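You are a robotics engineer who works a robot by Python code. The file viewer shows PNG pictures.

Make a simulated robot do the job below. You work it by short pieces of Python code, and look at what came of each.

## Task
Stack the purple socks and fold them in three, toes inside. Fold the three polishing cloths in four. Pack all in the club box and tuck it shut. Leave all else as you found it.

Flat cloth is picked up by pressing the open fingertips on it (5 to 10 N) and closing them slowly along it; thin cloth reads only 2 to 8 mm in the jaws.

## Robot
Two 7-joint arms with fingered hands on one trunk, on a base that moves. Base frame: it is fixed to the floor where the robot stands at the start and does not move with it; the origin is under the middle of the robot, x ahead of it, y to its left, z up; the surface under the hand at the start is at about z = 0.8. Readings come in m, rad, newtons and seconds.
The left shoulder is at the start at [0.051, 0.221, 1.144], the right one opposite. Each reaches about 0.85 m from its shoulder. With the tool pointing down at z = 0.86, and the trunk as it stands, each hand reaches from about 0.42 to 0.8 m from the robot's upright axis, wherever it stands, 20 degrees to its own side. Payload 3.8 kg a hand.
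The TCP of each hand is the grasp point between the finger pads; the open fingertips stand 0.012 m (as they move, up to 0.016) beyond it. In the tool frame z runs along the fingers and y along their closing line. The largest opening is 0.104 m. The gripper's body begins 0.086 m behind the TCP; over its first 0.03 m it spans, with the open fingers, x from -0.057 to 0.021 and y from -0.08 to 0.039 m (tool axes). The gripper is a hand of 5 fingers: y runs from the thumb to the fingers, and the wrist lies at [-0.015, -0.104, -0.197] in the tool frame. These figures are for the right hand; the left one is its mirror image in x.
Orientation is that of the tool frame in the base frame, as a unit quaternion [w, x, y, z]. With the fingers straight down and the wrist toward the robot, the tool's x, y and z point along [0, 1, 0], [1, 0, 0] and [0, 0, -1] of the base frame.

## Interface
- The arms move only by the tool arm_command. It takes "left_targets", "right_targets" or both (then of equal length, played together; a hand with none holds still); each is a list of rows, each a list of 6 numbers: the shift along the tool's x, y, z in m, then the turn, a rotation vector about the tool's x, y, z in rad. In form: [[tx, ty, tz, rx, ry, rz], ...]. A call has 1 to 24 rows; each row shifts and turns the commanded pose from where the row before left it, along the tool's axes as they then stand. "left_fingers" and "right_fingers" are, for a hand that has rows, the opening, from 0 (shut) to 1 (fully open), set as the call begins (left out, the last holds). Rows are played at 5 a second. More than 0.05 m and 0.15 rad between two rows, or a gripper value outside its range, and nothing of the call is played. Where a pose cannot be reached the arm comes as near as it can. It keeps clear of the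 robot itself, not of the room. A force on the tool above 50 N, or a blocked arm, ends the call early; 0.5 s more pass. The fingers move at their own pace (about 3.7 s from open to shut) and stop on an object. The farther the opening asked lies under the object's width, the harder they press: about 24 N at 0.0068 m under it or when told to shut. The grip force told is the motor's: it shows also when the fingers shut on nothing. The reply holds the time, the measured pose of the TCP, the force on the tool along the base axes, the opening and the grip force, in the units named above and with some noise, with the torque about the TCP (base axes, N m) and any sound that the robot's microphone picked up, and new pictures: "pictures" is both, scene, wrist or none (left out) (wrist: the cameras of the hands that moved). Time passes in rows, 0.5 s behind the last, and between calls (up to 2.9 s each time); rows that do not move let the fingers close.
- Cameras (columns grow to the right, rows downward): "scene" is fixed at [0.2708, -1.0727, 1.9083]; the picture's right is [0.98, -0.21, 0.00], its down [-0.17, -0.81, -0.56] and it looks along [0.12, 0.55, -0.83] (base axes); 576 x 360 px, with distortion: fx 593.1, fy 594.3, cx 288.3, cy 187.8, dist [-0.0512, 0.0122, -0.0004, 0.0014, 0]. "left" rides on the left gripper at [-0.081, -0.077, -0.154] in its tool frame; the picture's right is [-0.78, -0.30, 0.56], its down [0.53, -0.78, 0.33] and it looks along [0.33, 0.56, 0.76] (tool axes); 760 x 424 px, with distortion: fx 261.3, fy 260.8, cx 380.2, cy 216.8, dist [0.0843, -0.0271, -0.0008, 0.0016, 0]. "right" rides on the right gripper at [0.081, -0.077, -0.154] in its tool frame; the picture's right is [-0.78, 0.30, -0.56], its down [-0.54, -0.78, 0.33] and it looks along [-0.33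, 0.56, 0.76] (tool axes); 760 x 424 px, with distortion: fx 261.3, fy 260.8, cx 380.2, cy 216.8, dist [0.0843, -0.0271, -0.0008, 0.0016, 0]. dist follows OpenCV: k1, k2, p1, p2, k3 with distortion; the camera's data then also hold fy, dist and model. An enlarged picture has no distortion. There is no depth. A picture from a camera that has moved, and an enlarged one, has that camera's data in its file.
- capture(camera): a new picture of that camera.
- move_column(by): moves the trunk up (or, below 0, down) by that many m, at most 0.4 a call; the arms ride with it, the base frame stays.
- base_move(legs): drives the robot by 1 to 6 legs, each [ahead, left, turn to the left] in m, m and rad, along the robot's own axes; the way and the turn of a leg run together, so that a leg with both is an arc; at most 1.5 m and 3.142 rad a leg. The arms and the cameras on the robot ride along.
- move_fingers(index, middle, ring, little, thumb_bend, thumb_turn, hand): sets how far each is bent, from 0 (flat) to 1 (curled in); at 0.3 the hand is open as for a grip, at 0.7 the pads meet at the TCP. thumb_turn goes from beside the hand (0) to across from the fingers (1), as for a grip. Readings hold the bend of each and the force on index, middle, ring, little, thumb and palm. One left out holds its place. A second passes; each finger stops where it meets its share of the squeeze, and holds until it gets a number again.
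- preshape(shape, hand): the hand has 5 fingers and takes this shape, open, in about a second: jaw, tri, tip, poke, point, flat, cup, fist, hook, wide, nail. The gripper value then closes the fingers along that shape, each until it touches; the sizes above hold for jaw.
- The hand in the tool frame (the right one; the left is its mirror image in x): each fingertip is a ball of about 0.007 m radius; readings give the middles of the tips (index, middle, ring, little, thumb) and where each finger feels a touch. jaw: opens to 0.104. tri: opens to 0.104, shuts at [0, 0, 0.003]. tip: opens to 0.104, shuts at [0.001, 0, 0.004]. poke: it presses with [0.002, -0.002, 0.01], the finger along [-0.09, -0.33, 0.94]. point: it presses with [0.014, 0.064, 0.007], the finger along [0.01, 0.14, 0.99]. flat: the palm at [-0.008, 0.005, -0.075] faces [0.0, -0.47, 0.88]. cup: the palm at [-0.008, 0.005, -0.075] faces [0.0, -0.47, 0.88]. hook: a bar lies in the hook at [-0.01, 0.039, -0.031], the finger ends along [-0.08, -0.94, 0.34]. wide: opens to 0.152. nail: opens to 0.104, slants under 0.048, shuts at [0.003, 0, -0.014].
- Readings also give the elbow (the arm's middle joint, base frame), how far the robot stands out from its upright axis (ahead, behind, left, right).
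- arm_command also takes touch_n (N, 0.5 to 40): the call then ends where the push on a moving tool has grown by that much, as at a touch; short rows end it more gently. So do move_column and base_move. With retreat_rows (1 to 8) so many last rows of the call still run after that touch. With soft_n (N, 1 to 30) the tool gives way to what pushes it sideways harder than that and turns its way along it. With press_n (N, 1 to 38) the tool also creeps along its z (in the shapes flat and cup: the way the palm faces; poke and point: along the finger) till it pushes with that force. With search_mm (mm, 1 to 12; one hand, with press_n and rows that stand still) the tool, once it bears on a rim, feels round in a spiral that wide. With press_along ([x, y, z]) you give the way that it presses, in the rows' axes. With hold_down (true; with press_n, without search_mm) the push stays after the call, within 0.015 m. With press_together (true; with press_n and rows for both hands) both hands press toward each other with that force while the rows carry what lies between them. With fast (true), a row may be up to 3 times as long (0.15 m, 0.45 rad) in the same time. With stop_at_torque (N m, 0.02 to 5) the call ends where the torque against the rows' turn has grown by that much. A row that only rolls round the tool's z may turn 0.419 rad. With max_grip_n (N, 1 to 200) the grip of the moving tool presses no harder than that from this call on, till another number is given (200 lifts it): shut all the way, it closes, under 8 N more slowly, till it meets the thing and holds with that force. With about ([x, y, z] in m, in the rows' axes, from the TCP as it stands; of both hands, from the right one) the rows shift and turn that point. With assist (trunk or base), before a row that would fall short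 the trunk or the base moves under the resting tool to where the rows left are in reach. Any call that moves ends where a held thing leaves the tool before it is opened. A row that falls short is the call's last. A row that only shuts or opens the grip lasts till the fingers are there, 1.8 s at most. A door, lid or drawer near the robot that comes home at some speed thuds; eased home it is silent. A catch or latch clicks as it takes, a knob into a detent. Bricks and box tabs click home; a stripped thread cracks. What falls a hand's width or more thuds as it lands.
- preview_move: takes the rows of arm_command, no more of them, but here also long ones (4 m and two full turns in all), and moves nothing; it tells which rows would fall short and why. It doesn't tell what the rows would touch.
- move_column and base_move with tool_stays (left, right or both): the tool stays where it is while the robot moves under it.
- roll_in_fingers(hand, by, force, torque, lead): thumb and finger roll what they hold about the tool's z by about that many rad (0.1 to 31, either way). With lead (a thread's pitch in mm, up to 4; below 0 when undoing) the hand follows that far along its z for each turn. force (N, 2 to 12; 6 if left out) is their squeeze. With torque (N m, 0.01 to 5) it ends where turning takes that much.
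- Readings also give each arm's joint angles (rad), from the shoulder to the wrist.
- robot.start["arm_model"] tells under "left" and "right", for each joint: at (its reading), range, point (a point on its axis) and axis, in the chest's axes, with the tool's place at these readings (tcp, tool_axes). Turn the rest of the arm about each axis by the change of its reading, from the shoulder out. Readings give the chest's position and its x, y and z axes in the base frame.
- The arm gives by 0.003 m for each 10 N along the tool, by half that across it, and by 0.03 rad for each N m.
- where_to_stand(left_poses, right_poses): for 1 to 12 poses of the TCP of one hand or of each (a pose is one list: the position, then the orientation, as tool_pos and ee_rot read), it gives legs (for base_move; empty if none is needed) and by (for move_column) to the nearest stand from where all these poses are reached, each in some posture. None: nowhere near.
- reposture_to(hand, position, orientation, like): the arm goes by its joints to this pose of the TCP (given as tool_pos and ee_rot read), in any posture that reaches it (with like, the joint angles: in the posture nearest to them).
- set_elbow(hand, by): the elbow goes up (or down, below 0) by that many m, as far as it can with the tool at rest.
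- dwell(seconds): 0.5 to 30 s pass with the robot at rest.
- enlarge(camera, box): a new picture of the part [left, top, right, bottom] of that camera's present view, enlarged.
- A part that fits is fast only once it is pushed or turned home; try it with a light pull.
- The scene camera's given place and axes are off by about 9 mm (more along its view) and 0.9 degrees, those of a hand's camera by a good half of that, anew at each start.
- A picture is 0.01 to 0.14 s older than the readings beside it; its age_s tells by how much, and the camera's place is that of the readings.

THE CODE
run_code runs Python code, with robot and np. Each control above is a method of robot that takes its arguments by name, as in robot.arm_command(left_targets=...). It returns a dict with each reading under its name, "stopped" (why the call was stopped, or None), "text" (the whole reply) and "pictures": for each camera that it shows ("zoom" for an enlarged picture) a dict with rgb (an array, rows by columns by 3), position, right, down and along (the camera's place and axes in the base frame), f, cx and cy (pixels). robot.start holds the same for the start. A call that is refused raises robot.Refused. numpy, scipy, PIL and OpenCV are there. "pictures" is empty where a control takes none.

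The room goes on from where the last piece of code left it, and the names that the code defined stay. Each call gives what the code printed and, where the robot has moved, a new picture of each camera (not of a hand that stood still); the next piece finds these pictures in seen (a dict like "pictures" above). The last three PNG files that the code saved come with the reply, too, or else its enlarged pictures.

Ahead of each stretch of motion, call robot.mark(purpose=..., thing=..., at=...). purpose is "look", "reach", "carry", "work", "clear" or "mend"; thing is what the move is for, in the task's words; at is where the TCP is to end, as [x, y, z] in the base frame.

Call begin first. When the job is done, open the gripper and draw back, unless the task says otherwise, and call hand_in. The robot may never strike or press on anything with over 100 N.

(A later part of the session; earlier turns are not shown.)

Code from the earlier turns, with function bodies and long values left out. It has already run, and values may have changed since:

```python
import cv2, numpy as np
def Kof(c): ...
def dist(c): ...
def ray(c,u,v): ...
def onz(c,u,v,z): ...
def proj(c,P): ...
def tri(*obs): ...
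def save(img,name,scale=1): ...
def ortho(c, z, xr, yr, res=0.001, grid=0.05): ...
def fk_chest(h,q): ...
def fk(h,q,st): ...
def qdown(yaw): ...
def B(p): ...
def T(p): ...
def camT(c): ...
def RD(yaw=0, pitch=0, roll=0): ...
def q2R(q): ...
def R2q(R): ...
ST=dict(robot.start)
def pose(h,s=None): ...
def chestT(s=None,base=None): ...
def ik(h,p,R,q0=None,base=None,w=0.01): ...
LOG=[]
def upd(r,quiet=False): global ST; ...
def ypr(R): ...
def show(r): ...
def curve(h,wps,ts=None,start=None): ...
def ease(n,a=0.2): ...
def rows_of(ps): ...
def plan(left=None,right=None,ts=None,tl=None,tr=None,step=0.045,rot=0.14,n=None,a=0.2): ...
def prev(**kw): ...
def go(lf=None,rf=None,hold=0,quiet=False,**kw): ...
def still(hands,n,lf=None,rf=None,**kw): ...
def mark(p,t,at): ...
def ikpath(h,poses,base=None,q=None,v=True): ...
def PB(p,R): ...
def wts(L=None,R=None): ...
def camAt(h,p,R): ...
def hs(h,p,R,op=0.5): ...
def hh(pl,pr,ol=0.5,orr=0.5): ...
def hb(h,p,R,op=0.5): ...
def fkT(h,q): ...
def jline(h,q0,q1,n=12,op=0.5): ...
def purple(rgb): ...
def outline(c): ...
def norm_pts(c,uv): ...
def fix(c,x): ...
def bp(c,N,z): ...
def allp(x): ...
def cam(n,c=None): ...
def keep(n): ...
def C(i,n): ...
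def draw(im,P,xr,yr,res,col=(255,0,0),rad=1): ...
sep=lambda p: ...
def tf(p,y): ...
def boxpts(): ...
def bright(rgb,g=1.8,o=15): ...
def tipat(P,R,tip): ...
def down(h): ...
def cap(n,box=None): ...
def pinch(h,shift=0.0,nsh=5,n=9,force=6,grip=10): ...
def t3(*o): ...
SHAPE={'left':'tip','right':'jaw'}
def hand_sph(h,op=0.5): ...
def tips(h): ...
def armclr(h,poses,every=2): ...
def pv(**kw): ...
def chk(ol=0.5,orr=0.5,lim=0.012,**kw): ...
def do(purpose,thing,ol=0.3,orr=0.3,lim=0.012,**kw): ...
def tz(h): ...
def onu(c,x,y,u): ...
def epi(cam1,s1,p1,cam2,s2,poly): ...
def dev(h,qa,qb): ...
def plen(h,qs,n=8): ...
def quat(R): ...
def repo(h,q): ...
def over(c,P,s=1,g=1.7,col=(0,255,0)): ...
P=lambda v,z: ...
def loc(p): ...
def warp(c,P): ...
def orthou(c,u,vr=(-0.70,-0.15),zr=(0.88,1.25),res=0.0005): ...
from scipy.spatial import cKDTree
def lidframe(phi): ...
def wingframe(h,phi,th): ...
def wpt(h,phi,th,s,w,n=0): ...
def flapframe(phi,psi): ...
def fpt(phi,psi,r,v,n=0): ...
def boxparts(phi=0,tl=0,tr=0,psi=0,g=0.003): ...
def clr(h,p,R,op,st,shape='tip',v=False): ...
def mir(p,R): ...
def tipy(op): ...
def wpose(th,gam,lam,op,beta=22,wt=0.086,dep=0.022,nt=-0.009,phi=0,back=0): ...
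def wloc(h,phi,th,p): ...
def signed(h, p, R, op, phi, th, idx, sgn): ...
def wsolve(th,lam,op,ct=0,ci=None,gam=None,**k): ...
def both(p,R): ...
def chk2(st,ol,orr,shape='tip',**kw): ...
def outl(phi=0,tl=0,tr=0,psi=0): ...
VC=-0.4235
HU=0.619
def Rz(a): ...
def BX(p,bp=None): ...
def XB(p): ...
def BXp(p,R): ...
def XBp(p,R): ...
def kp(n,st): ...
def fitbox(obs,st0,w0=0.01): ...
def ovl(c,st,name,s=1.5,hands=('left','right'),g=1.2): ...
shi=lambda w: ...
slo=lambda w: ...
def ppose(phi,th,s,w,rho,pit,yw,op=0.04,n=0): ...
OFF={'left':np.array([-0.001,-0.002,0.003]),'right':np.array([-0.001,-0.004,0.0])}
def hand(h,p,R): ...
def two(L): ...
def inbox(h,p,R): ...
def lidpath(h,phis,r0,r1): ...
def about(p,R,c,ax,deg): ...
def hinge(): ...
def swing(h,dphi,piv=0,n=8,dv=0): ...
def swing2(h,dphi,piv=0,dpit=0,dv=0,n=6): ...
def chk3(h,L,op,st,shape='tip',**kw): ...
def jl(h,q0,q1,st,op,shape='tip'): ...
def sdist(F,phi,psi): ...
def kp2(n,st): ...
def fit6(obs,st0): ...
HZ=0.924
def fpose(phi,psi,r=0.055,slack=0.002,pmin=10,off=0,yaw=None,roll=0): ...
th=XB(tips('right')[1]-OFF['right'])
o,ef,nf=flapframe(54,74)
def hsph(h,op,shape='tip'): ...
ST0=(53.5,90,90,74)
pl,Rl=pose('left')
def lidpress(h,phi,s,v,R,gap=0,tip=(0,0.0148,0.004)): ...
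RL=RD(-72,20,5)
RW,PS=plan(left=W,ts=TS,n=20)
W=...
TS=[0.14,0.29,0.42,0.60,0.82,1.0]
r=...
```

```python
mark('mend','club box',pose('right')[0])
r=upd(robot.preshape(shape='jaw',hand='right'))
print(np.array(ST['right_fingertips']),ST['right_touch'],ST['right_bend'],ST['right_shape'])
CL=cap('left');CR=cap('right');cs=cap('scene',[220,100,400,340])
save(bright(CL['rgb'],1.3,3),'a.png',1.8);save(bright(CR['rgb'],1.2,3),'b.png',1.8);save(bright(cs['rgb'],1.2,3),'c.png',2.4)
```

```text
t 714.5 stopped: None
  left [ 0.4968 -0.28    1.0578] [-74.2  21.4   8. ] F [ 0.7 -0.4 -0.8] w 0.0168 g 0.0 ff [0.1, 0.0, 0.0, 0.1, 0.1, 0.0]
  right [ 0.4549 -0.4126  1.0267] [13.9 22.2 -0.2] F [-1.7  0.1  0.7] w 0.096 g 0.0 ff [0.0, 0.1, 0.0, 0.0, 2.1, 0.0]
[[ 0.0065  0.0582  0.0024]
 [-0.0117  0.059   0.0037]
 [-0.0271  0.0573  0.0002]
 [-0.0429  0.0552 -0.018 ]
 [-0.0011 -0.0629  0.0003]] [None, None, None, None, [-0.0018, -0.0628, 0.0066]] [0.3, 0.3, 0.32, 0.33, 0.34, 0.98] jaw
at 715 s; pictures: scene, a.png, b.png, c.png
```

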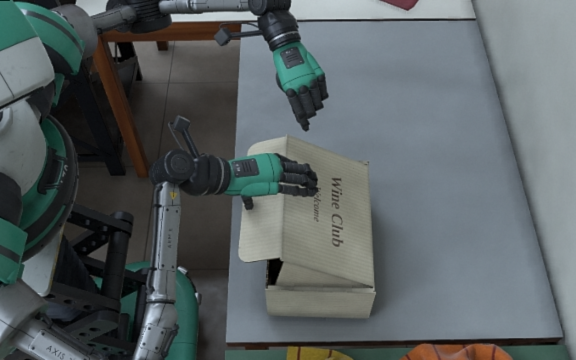

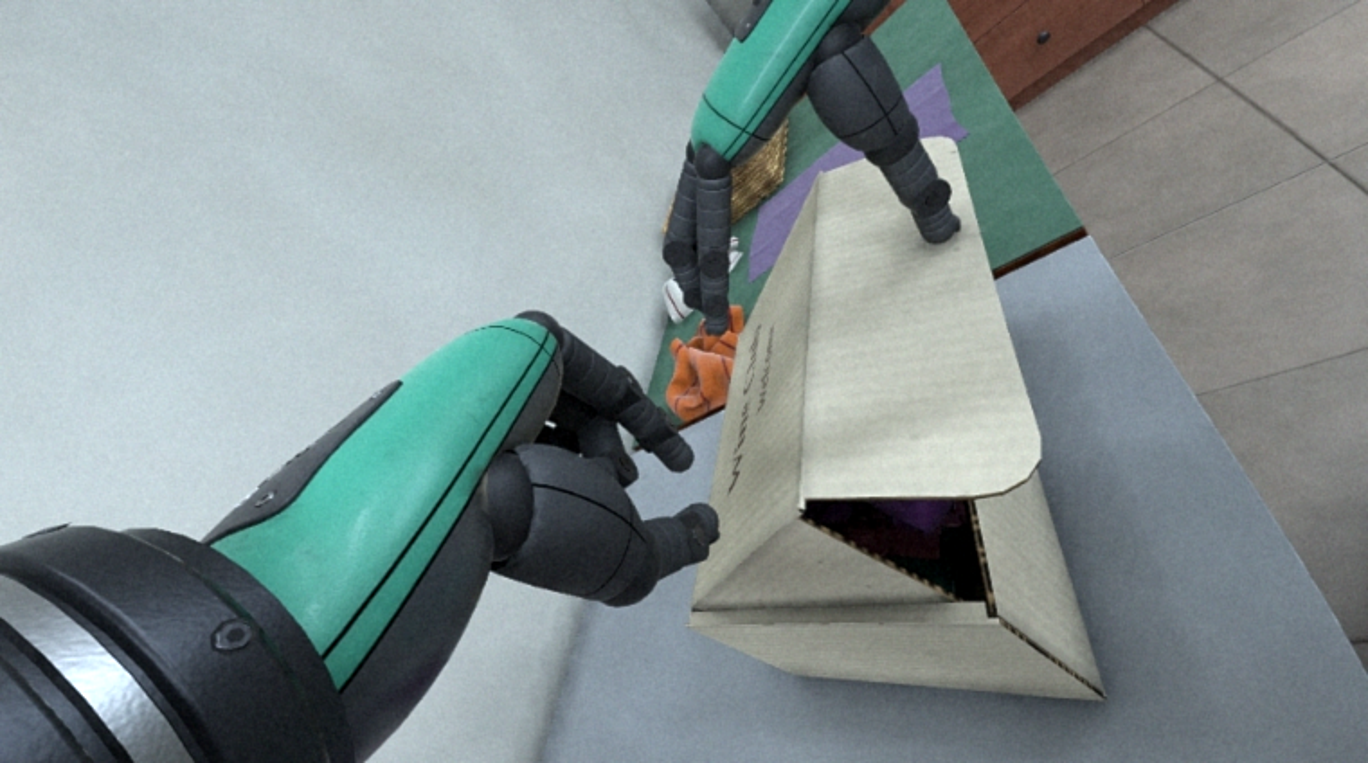

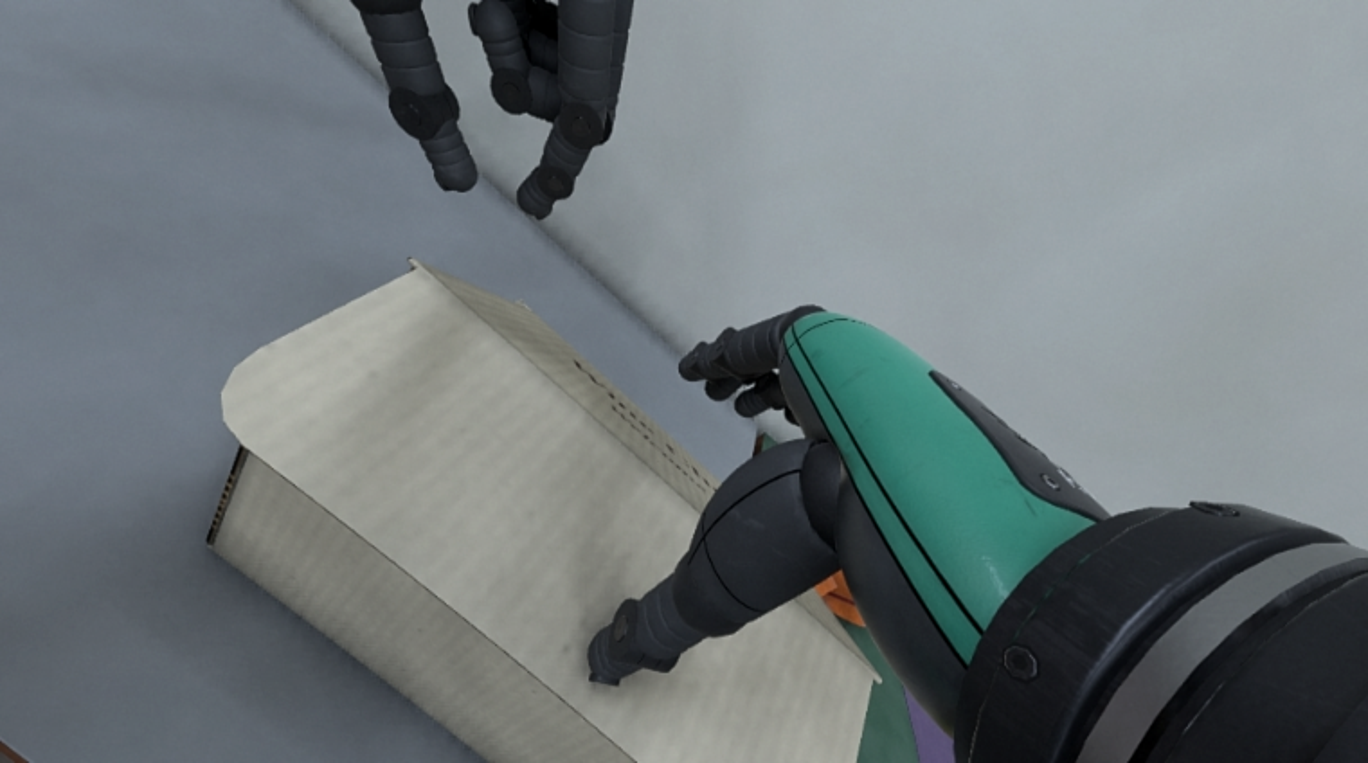

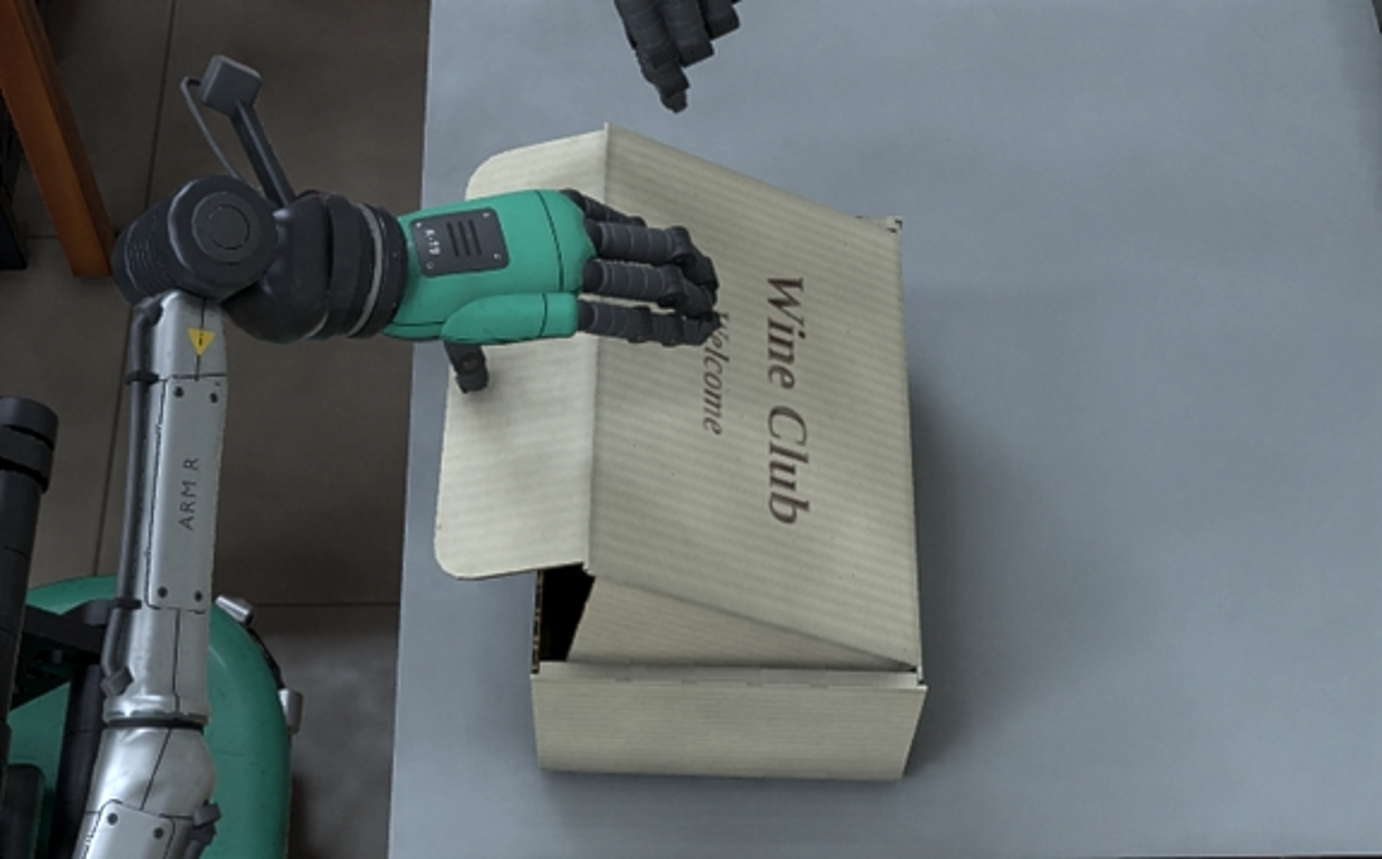

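```python
k=2.4
obs=[('RF',cs,k,532,677),('RR',cs,k,927,686),('RF0',cs,k,540,768),('RR0',cs,k,902,778),('LR',cs,k,902,217),('cr',cs,k,588,570),('cl',cs,k,608,125),('fr',cs,k,443,568),
('LF',CL,1.8,1000,620),('LF0',CL,1.8,1105,697),('LR',CL,1.8,690,625),('LR0',CL,1.8,795,675),('cl',CL,1.8,803,508),('cr',CL,1.8,820,175),('fl',CL,1.8,1033,478),('fr',CL,1.8,955,142),
('cl',CR,1.8,412,260),('cr',CR,1.8,880,682),('LF0',CR,1.8,208,543),('fl',CR,1.8,224,392)]
x6,X6=fit6(obs,[61,90,90,45])
c_=X6(np.array([0.521,VC,0.8]),x6);BP=np.array([c_[0]-0.521,c_[1]-VC,x6[2]]);BS=(x6[6],90,90,x6[7]);print(BP,BS)
th=XB(tips('right')[1]-OFF['right']);o,ef,nf=flapframe(BS[0],BS[3]);print('thumb r,n',(th-o)@ef,(th-o)@nf,th)
ovl(CL,BS,'a.png');ovl(cs,BS,'c.png',2)
for yw,pt,rl,v_ in((-80,30,15,-0.39),(-75,35,15,-0.39),(-70,35,10,-0.39),(-80,40,20,-0.40)):
    p,R=lidpress('left',BS[0],0.022,v_,RD(yw,pt,rl),tip=(0,0,0.004));q,e1,e2,pts=ik('left',p,R)
    print(p.round(3),clr('left',*inbox('left',p,R),0.0,(55,90,90,60)),'hh %.3f'%hh((p,R),pose('right'),0,1.0),q.round(2),'%.3f'%e1)
```

```text
dx,dy,yaw,roll,pitch,dz [ 0.0076  0.0125 -2.4138  0.3408 -0.5993 -0.0006] phi,psi [61.9 49. ] res [('RF', 1.4), ('RR', 4.4), ('RF0', 2.7), ('RR0', 4.1), ('LR', 2.8), ('cr', 3.4), ('cl', 2.7), ('fr', 1.7), ('LF', 2.1), ('LF0', 1.7), ('LR', 3.2), ('LR0', 1.6), ('cl', 1.0), ('cr', 0.3), ('fl', 2.5), ('fr', 10.3), ('cl', 6.4), ('cr', 3.7), ('LF0', 3.3), ('fl', 3.9)]
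{'LF0': array([ 0.443, -0.263,  0.8  ]), 'LR0': array([ 0.637, -0.271,  0.802]), 'RF0': array([ 0.431, -0.551,  0.798]), 'RR0': array([ 0.625, -0.56 ,  0.8  ]), 'cl': array([ 0.468, -0.28 ,  1.014]), 'cr': array([ 0.457, -0.539,  1.012]), 'fl': array([ 0.401, -0.285,  0.987]), 'fr': array([ 0.391, -0.528,  0.986])}
[ 0.0137  0.0123 -2.4138] (np.float64(61.87030774599581), 90, 90, np.float64(48.96935904985287))
thumb r,n 0.0643693958289448 -0.01284877057470255 [ 0.3867 -0.4416  1.0027]
[ 0.617 -0.381  0.949] {'lid': (-0.011, 47), 'wl': (-0.013, 47), 'wr': (0.15, 4), 'flap': (-0.011, 47), 'wall': (0.014, 37)} hh 0.058 [ 1.04  0.44 -0.73  1.18  1.75 -0.94 -1.25] 0.000
[ 0.616 -0.381  0.948] {'lid': (-0.007, 37), 'wl': (-0.01, 47), 'wr': (0.15, 0), 'flap': (-0.012, 47), 'wall': (0.014, 37)} hh 0.057 [ 0.95  0.47 -0.69  1.27  1.76 -0.81 -1.21] 0.000
[ 0.616 -0.381  0.949] {'lid': (-0.008, 37), 'wl': (-0.009, 47), 'wr': (0.151, 0), 'flap': (-0.02, 47), 'wall': (0.015, 37)} hh 0.061 [ 0.96  0.47 -0.71  1.27  1.74 -0.8  -1.11] 0.000
[ 0.616 -0.391  0.948] {'lid': (-0.011, 41), 'wl': (-0.015, 47), 'wr': (0.141, 0), 'flap': (0.006, 47), 'wall': (0.014, 37)} hh 0.051 [ 0.89  0.42 -0.61  1.25  1.83 -0.82 -1.4 ] 0.000
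at 715 s; pictures: a.png, c.png
```

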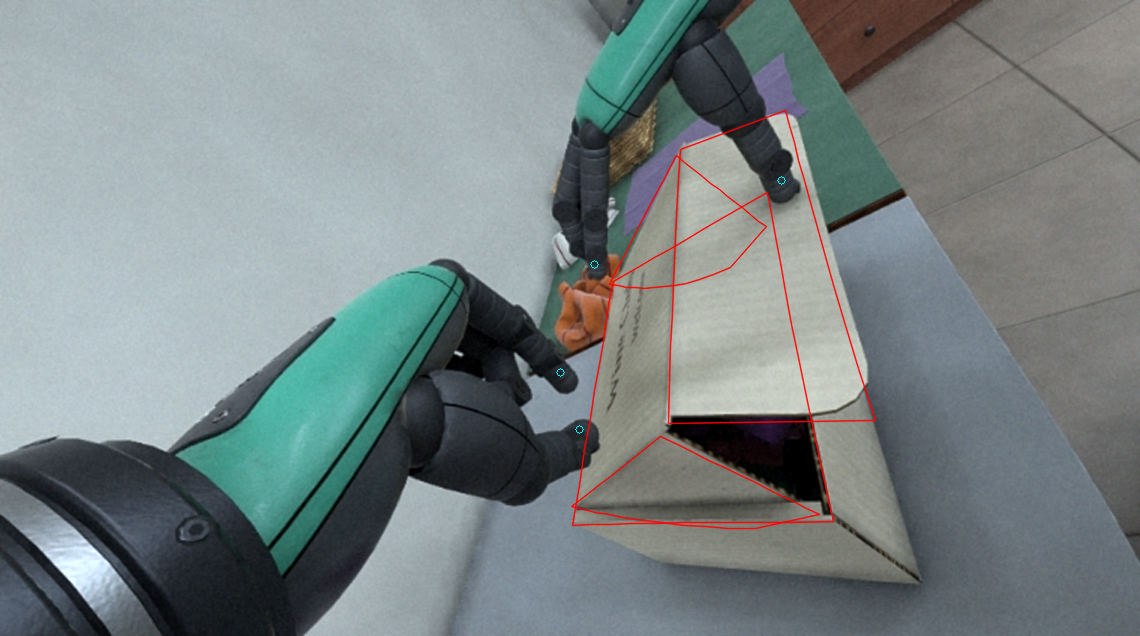

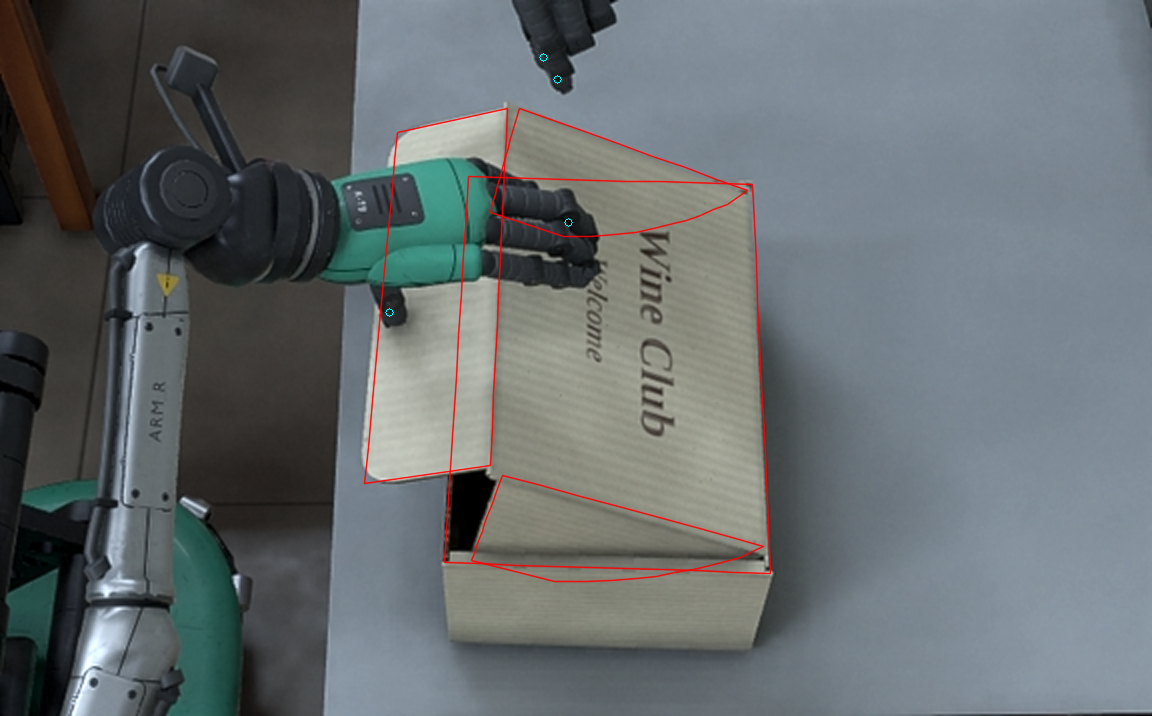

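```python
V0=-0.438;THY=-0.062;YW=12
def tpose(phi,psi,r,pt,n=-0.0105,yaw=None):
    R=RD(YW if yaw is None else yaw,pt,0);return fpt(phi,psi,r,V0,n)-R@np.array([-0.001,THY,0.001]),R
RP=[(62,49,0.064,22),(61,60,0.062,23),(60,72,0.060,25),(59,85,0.059,28),(59,98,0.058,32),(60,111,0.057,37),(65,111,0.057,41),(70,111,0.055,45)]
RPs=[hand('right',*tpose(*a)) for a in RP];q=None
for a,(p,R) in zip(RP,RPs):
    q,e1,e2,pts=ik('right',p,R,q);print(a,p.round(3),{k:v for k,v in clr('right',*inbox('right',p,R),1.0,(a[0],90,90,a[1]),'jaw').items() if k in('lid','flap','wall')},q.round(2))
res=[]
for yw in(-85,-75,-65,-55):
  for pt in(0,10,20):
    for rl in(-5,5,15):
      for v_ in(-0.36,-0.385):
        p,R=lidpress('left',60,0.026,v_,RD(yw,pt,rl),tip=(0,-0.003,0.004));pw=p+R@[0.015,-0.104,-0.197]
        S=hsph('left',0.0);pb,Rb_=inbox('left',p,R);Aa=S[:,:3]@Rb_.T+pb;Q=boxparts(57,90,90,70,g=0.006);d=cKDTree(np.vstack(list(Q.values()))).query(Aa)[0]-S[:,3]
        m=np.ones(len(S),bool);m[[0,1,37,38]]=False
        res.append((round(min(d[m].min(),min(hh((p,R),b_,0,1.0) for b_ in RPs[::2]+RPs[-1:])),3),yw,pt,rl,v_,round(float(np.linalg.norm(pw-[0.013,-0.202,1.17])),3),round(float(d[44:].min()),3),round(min(hh((p,R),b_,0,1.0) for b_ in RPs[::2]+RPs[-1:]),3)))
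for a in sorted([a for a in res if a[5]<0.585],key=lambda a:-min(a[6],a[7]))[:10]: print(a)
```

```text
(62, 49, 0.064, 22) [ 0.456 -0.414  1.024] {'lid': (0.038, 0), 'flap': (-0.001, 40), 'wall': (0.075, 40)} [ 1.28  0.55 -1.22  2.2   0.36 -1.58  1.23]
(61, 60, 0.062, 23) [ 0.462 -0.414  1.018] {'lid': (0.033, 0), 'flap': (-0.002, 40), 'wall': (0.067, 40)} [ 1.27  0.56 -1.24  2.19  0.32 -1.55  1.23]
(60, 72, 0.06, 25) [ 0.47  -0.414  1.014] {'lid': (0.032, 0), 'flap': (-0.002, 40), 'wall': (0.058, 40)} [ 1.26  0.57 -1.26  2.18  0.27 -1.51  1.25]
(59, 85, 0.059, 28) [ 0.479 -0.415  1.01 ] {'lid': (0.032, 0), 'flap': (-0.002, 40), 'wall': (0.05, 40)} [ 1.25  0.58 -1.28  2.18  0.19 -1.47  1.27]
(59, 98, 0.058, 32) [ 0.487 -0.416  1.006] {'lid': (0.035, 44), 'flap': (-0.002, 40), 'wall': (0.042, 40)} [ 1.23  0.6  -1.32  2.17  0.09 -1.42  1.3 ]
(60, 111, 0.057, 37) [ 0.495 -0.417  1.002] {'lid': (0.027, 44), 'flap': (-0.003, 40), 'wall': (0.036, 40)} [ 1.2   0.61 -1.35  2.16 -0.05 -1.37  1.35]
(65, 111, 0.057, 41) [ 0.49  -0.417  0.99 ] {'lid': (0.026, 44), 'flap': (-0.003, 40), 'wall': (0.02, 40)} [ 1.15  0.63 -1.4   2.17 -0.2  -1.35  1.41]
(70, 111, 0.055, 45) [ 0.485 -0.418  0.978] {'lid': (0.024, 44), 'flap': (-0.003, 40), 'wall': (0.006, 40)} [ 1.11  0.64 -1.45  2.17 -0.35 -1.34  1.47]
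(np.float64(0.023), -65, 10, -5, -0.36, 0.578, 0.053, np.float64(0.07))
(np.float64(0.023), -65, 10, -5, -0.385, 0.578, 0.053, np.float64(0.059))
(np.float64(0.022), -75, 0, 5, -0.36, 0.578, 0.053, np.float64(0.05))
(np.float64(0.026), -55, 0, -5, -0.36, 0.575, 0.071, np.float64(0.05))
(np.float64(0.021), -55, 10, -5, -0.36, 0.555, 0.05, np.float64(0.063))
(np.float64(0.024), -65, 0, 5, -0.36, 0.562, 0.051, np.float64(0.045))
(np.float64(0.022), -75, 0, 5, -0.385, 0.579, 0.053, np.float64(0.041))
(np.float64(0.021), -55, 10, -5, -0.385, 0.556, 0.05, np.float64(0.039))
(np.float64(0.022), -75, 10, 5, -0.36, 0.568, 0.036, np.float64(0.053))
(np.float64(0.022), -75, 10, 5, -0.385, 0.568, 0.035, np.float64(0.042))
at 715 s; pictures: none, as the robot has not moved
```

```python
RL=RD(-68,10,0)
pH=lidpress('left',62,0.027,-0.38,RL,gap=0.005,tip=(0,-0.003,0.004))
W=[(np.array([0.57,-0.325,1.025]),RD(-70,15,3)),(pH[0]+[0.002,0.002,0.016],RL),pH]
chk3('left',W,0.1,BS)
RW,PS=plan(left=W);print('hh',min(hh(a,pose('right'),0.15,1.0) for a in PS['left']))
if pv(left=W):
    mark('reach','club box',pH[0])
    r=go(left=W,lf=0.0,n=8,quiet=True)
    p,R=pose('left');dl=np.array([-0.25,0,-0.97]);mark('work','club box',p+dl*0.005)
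    r=still(['left'],5,press_n=6,press_along=[float(x) for x in R.T@dl],hold_down=True)
    print(np.array(ST['right_fingertips'])[4],ST['left_touch'],np.array(ST['left_fingertips'])[[0,4]])
    t_=XB(tips('left')-OFF['left']);print([( (a-[HU,VC,HZ])@lidframe(62)[0],(a-[HU,VC,HZ])@lidframe(62)[1]) for a in t_])
    CL=cap('left');CR=cap('right');cs=cap('scene',[220,100,400,340])
    ovl(CL,BS,'a.png');ovl(CR,BS,'b.png');ovl(cs,BS,'c.png',2)
```

```text
left 7 rows
   lid [0.032, 0.034, 0.038, 0.039, 0.037, 0.031, 0.014, 0.002]
   wl [0.033, 0.034, 0.039, 0.046, 0.055, 0.068, 0.065, 0.057]
   wr [0.247, 0.242, 0.229, 0.213, 0.194, 0.172, 0.154, 0.148]
   flap [0.034, 0.038, 0.057, 0.074, 0.091, 0.093, 0.075, 0.062]
   wall [0.117, 0.114, 0.104, 0.094, 0.087, 0.06, 0.034, 0.022]
hh 0.056807621003369085
7 rows: every row is in reach
t 720.4 stopped: None
  left [ 0.6157 -0.3743  0.9521] [-68.2  10.1   0. ] F [1.5 0.1 2.9] w 0.002 g 3.4 ff [0.1, 0.1, 0.0, 0.0, 0.0, 0.0]
  right [ 0.4549 -0.4123  1.0265] [13.9 22.3 -0.1] F [-1.1  0.4  0.2] w 0.0944 g 0.1 ff [0.0, 0.0, 0.1, 0.0, 1.1, 0.1]
  > left joints allow a turn about the tool's z of: [0.349, -1.571]
[ 0.     -0.056   0.0025] [[-0.0013, 0.002, -0.0117], None, None, None, [-0.0023, -0.0159, 0.0051]] [[-0.0026  0.0047  0.004 ]
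 [ 0.0005 -0.0041  0.0015]]
[(np.float64(0.026102797864436443), np.float64(-0.011025835378459848)), (np.float64(0.0273265872294083), np.float64(-0.01140796318668137))]
at 721 s; pictures: scene, right, left, a.png, b.png, c.png
```

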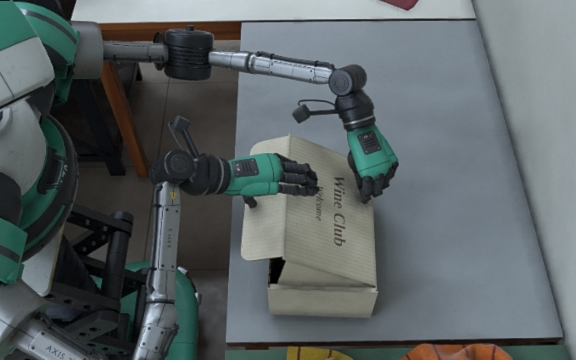

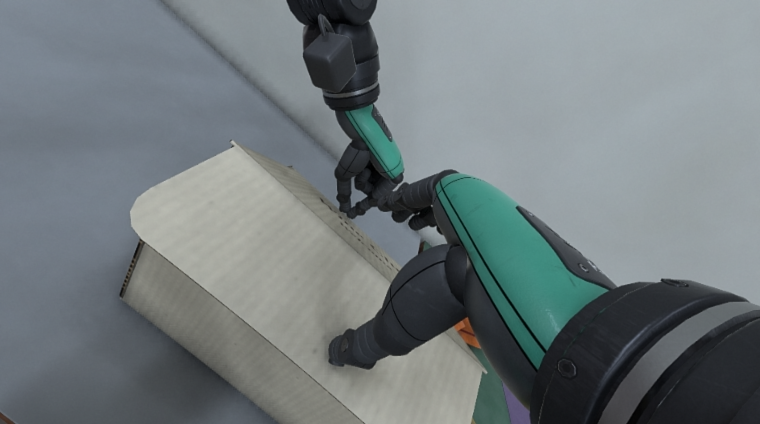

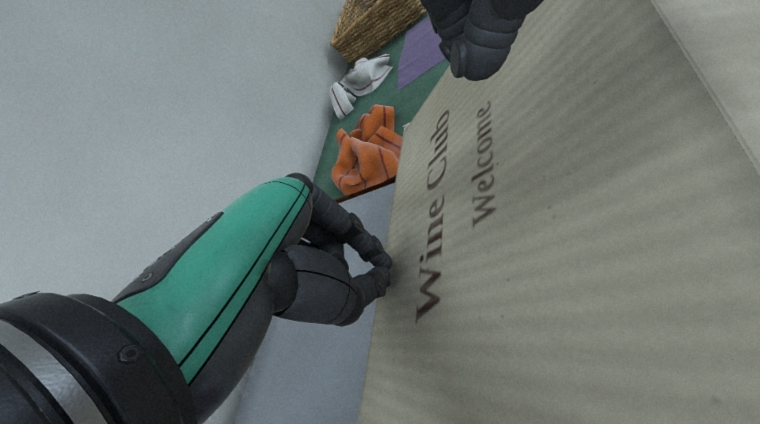

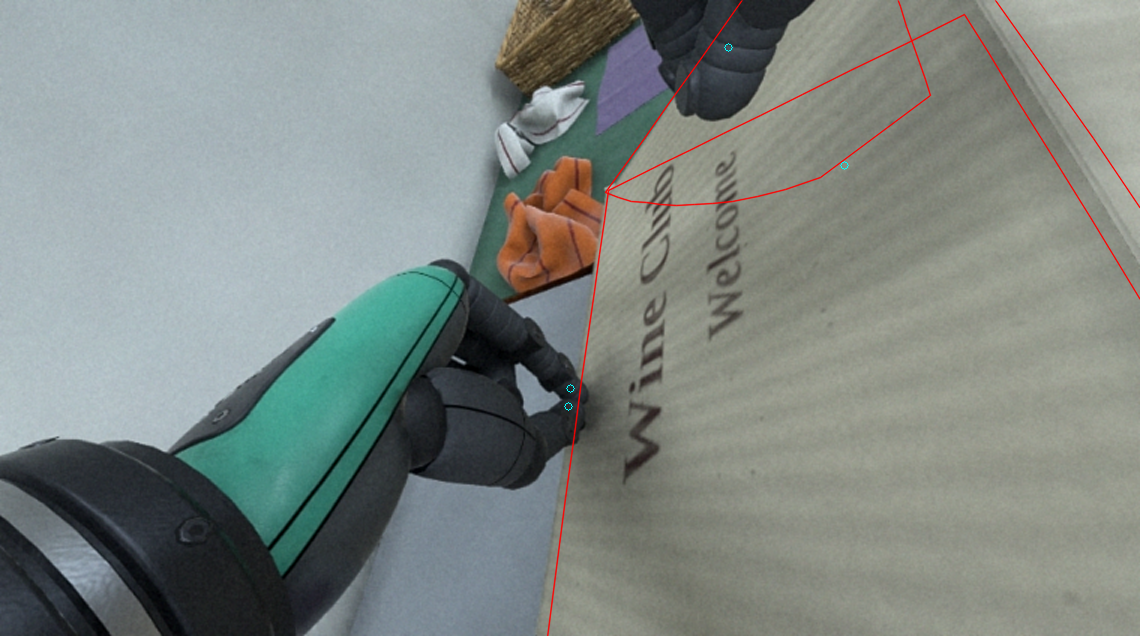

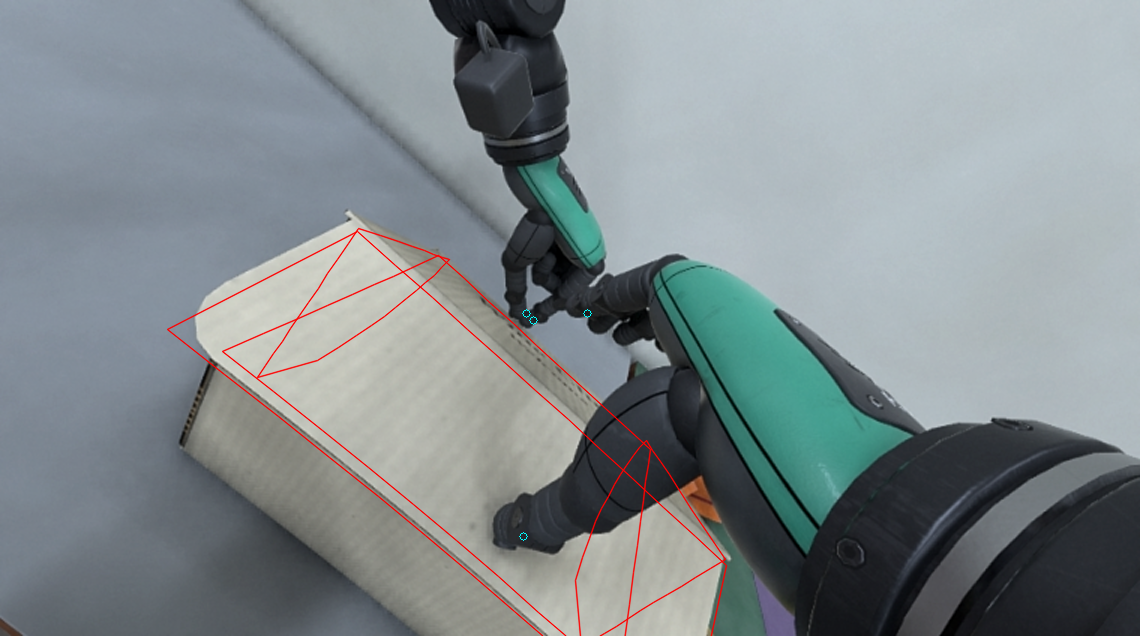

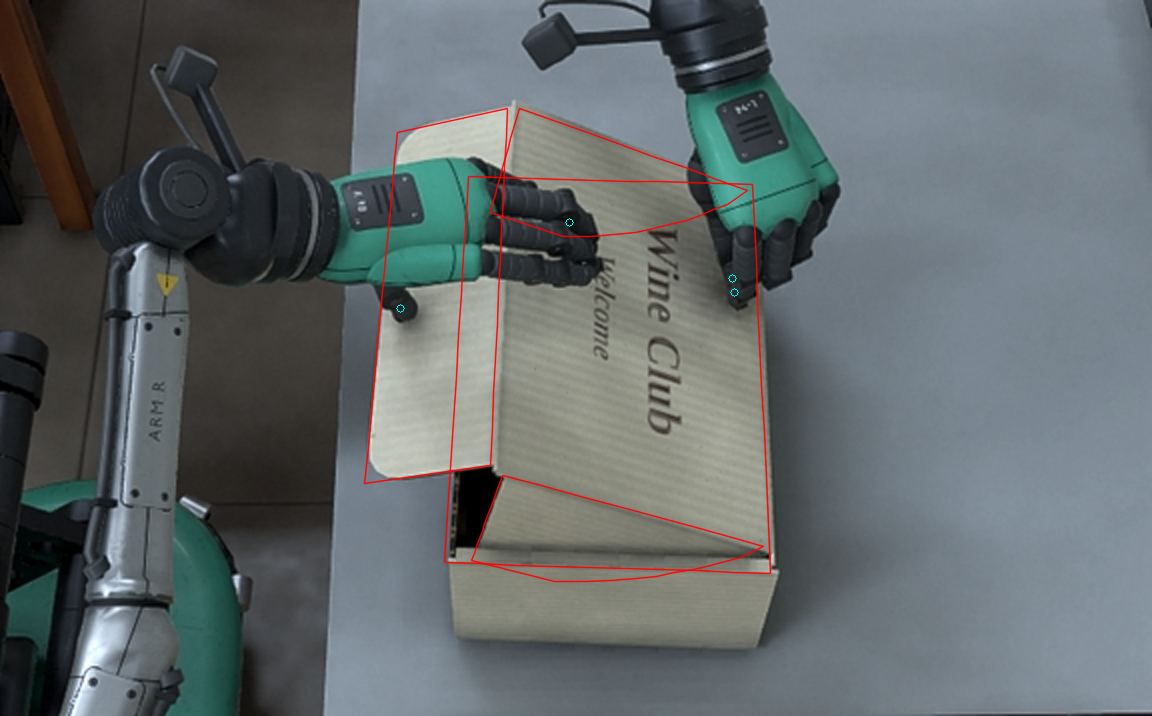

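```python
BP=np.array([0.0175,0.0135,-2.6]);THY=-0.056
th=XB(tips('right')[1]-OFF['right']);o,ef,nf=flapframe(61.5,50);print('thumb r,n',(th-o)@ef,(th-o)@nf,th);V0=float(th[1])
RP=[(61,61,0.061,23),(60,73,0.060,25),(59.5,86,0.059,28),(59,98,0.058,32)]
L=[hand('right',*tpose(*a)) for a in RP]
print([l[0].round(3) for l in L])
mark('work','club box',L[-1][0])
r=go(right=L,step=0.008)
print(np.array(ST['right_fingertips'])[4],ST['right_touch'],ST['right_bend'])
BS=(59,90,90,98)
CL=cap('left');CR=cap('right');cs=cap('scene',[220,100,400,340])
ovl(CL,BS,'a.png');ovl(CR,BS,'b.png');ovl(cs,BS,'c.png',2)
```

```text
thumb r,n 0.0623553447314096 -0.012007927419391341 [ 0.3896 -0.44    1.003 ]
[array([ 0.462, -0.415,  1.015]), array([ 0.469, -0.416,  1.01 ]), array([ 0.477, -0.417,  1.005]), array([ 0.486, -0.417,  1.003])]
t 722.9 stopped: None
  left [ 0.6136 -0.3749  0.945 ] [-68.2  10.    0.1] F [ 1.4 -0.1  3.2] w 0.0068 g 7.0 ff [0.0, 0.1, 0.1, 0.0, 7.0, 0.1]
  right [ 0.4856 -0.4167  1.0034] [ 9.2 32.   0.3] F [-2.   0.6  0.6] w 0.094 g 0.0 ff [0.1, 0.0, 0.0, 0.0, 1.6, 0.1]
  > right joints allow a turn about the tool's z of: [0.873, -4.363]
[ 0.0005 -0.0575  0.0008] [None, None, None, None, [-0.0049, -0.0627, 0.0079]] [0.3, 0.3, 0.3, 0.3, 0.38, 0.97]
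at 723 s; pictures: scene, right, left, a.png, b.png, c.png
```

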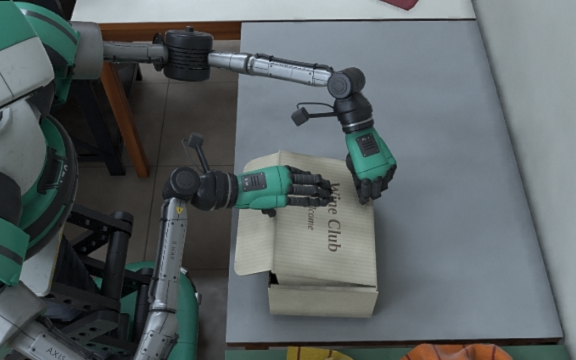

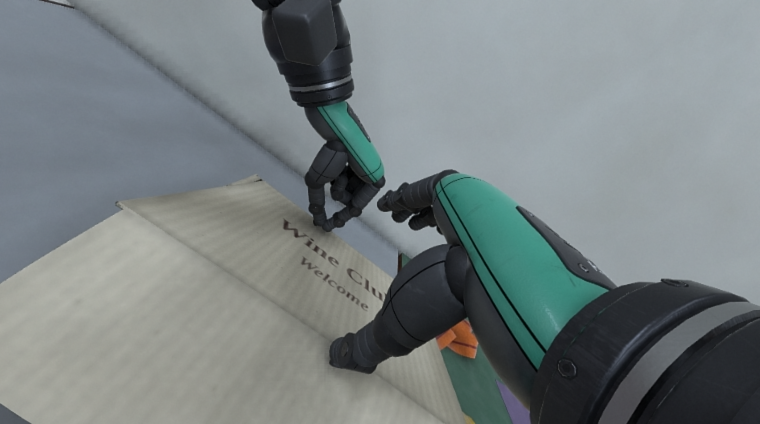

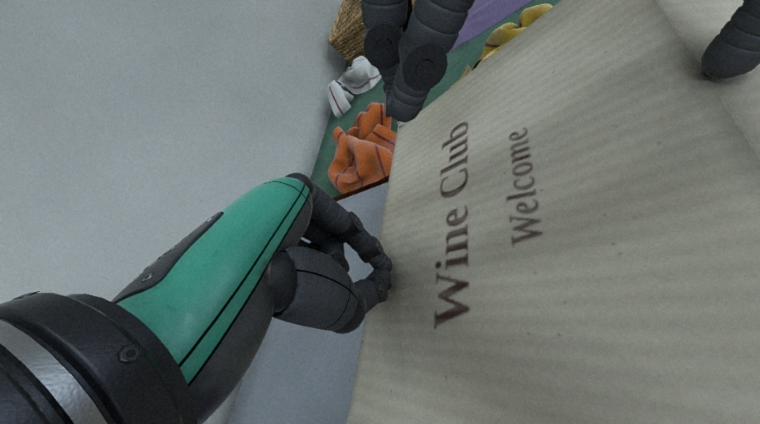

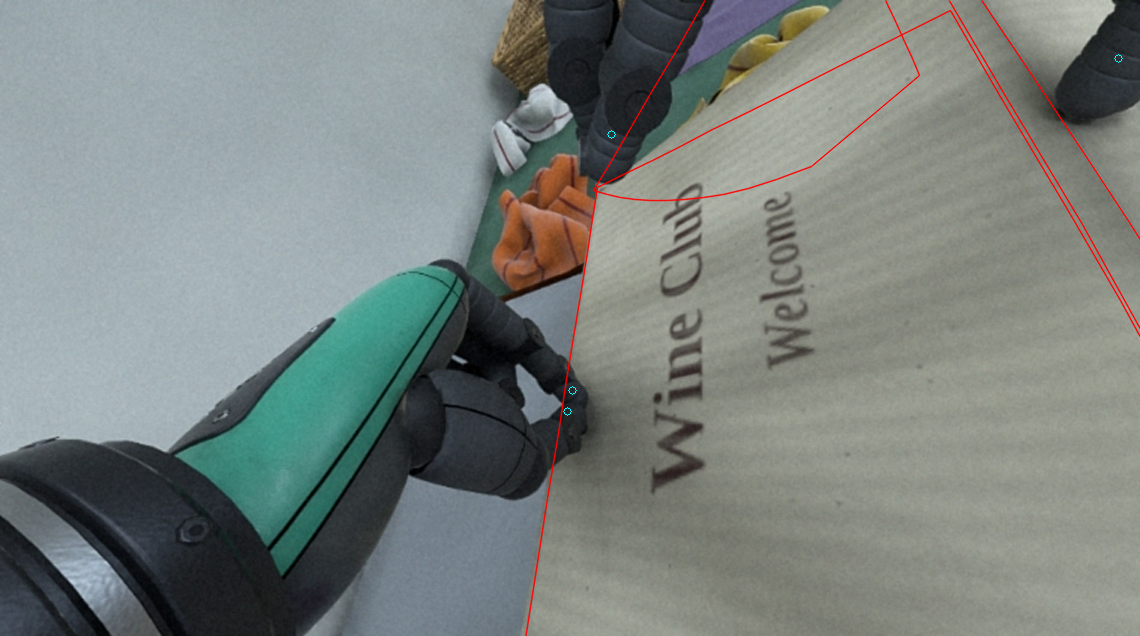

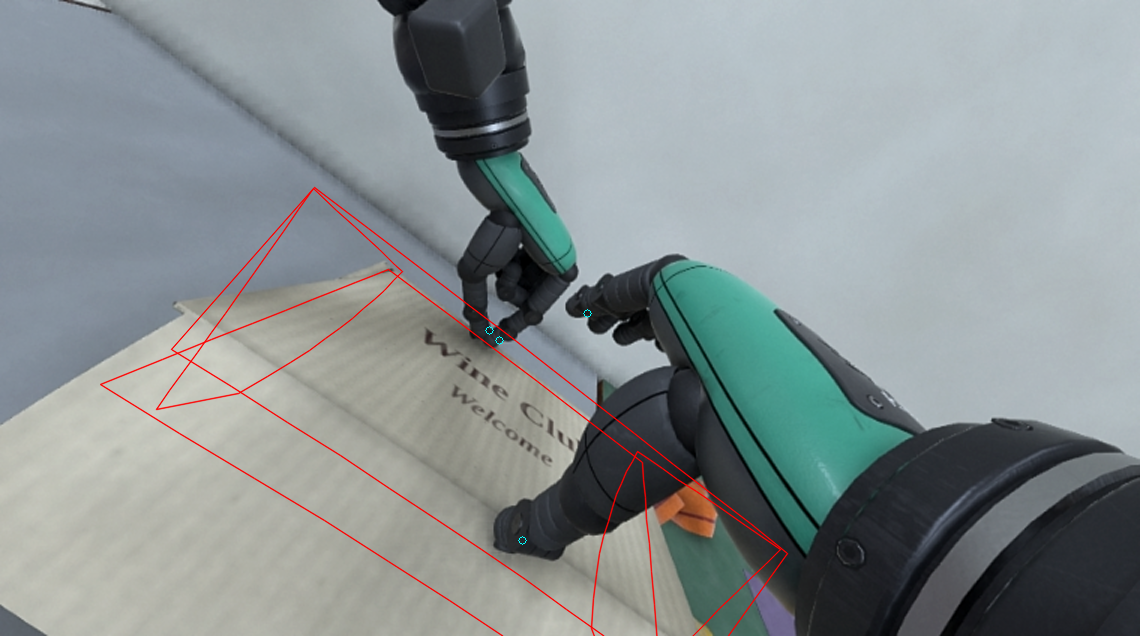

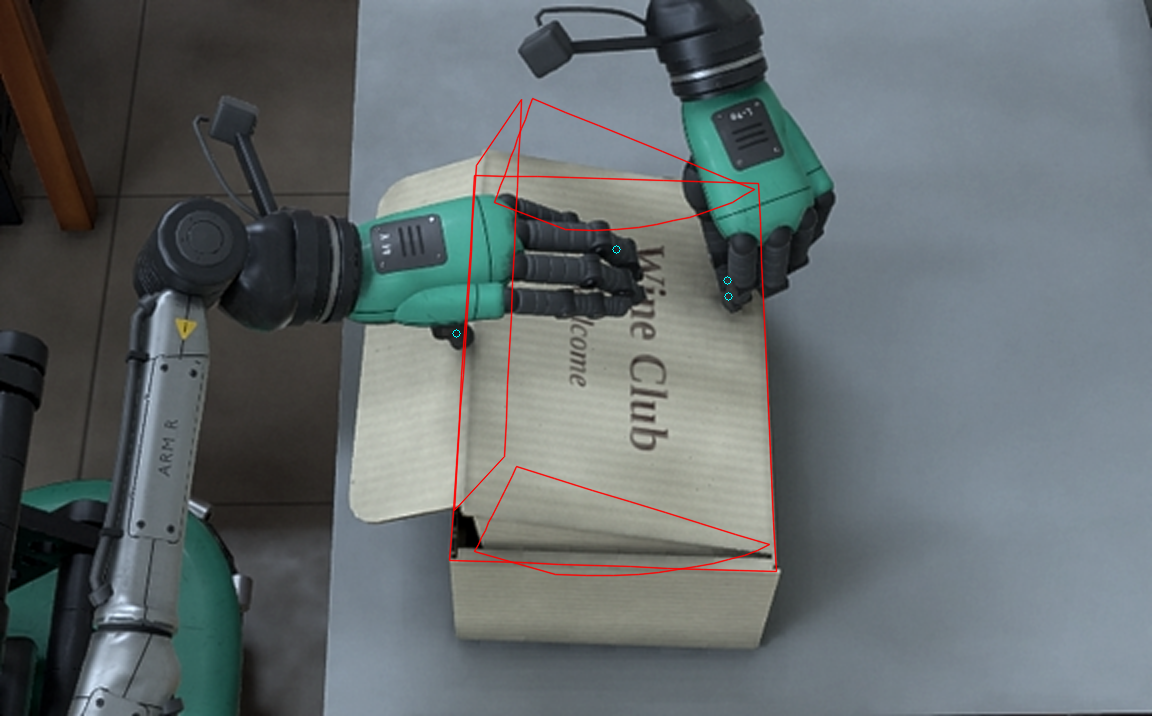

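```python
CL=cap('left');CR=cap('right');cs=cap('scene',[220,130,400,330])
save(bright(CL['rgb'],1.3,3),'a.png',1.6);save(bright(CR['rgb'],1.2,3),'b.png',1.6);save(bright(cs['rgb'],1.2,3),'c.png',2.4)
print(tips('left'),tips('right'),ST['left_force'],ST['right_force'])
```

```text
[[ 0.6118 -0.379   0.9427]
 [ 0.6118 -0.3682  0.9444]] [[ 0.5351 -0.4024  1.0323]
 [ 0.4378 -0.424   0.9722]] [1.3, -0.4, 3.2] [-1.8, 1.0, 0.6]
at 725 s; pictures: a.png, b.png, c.png
```

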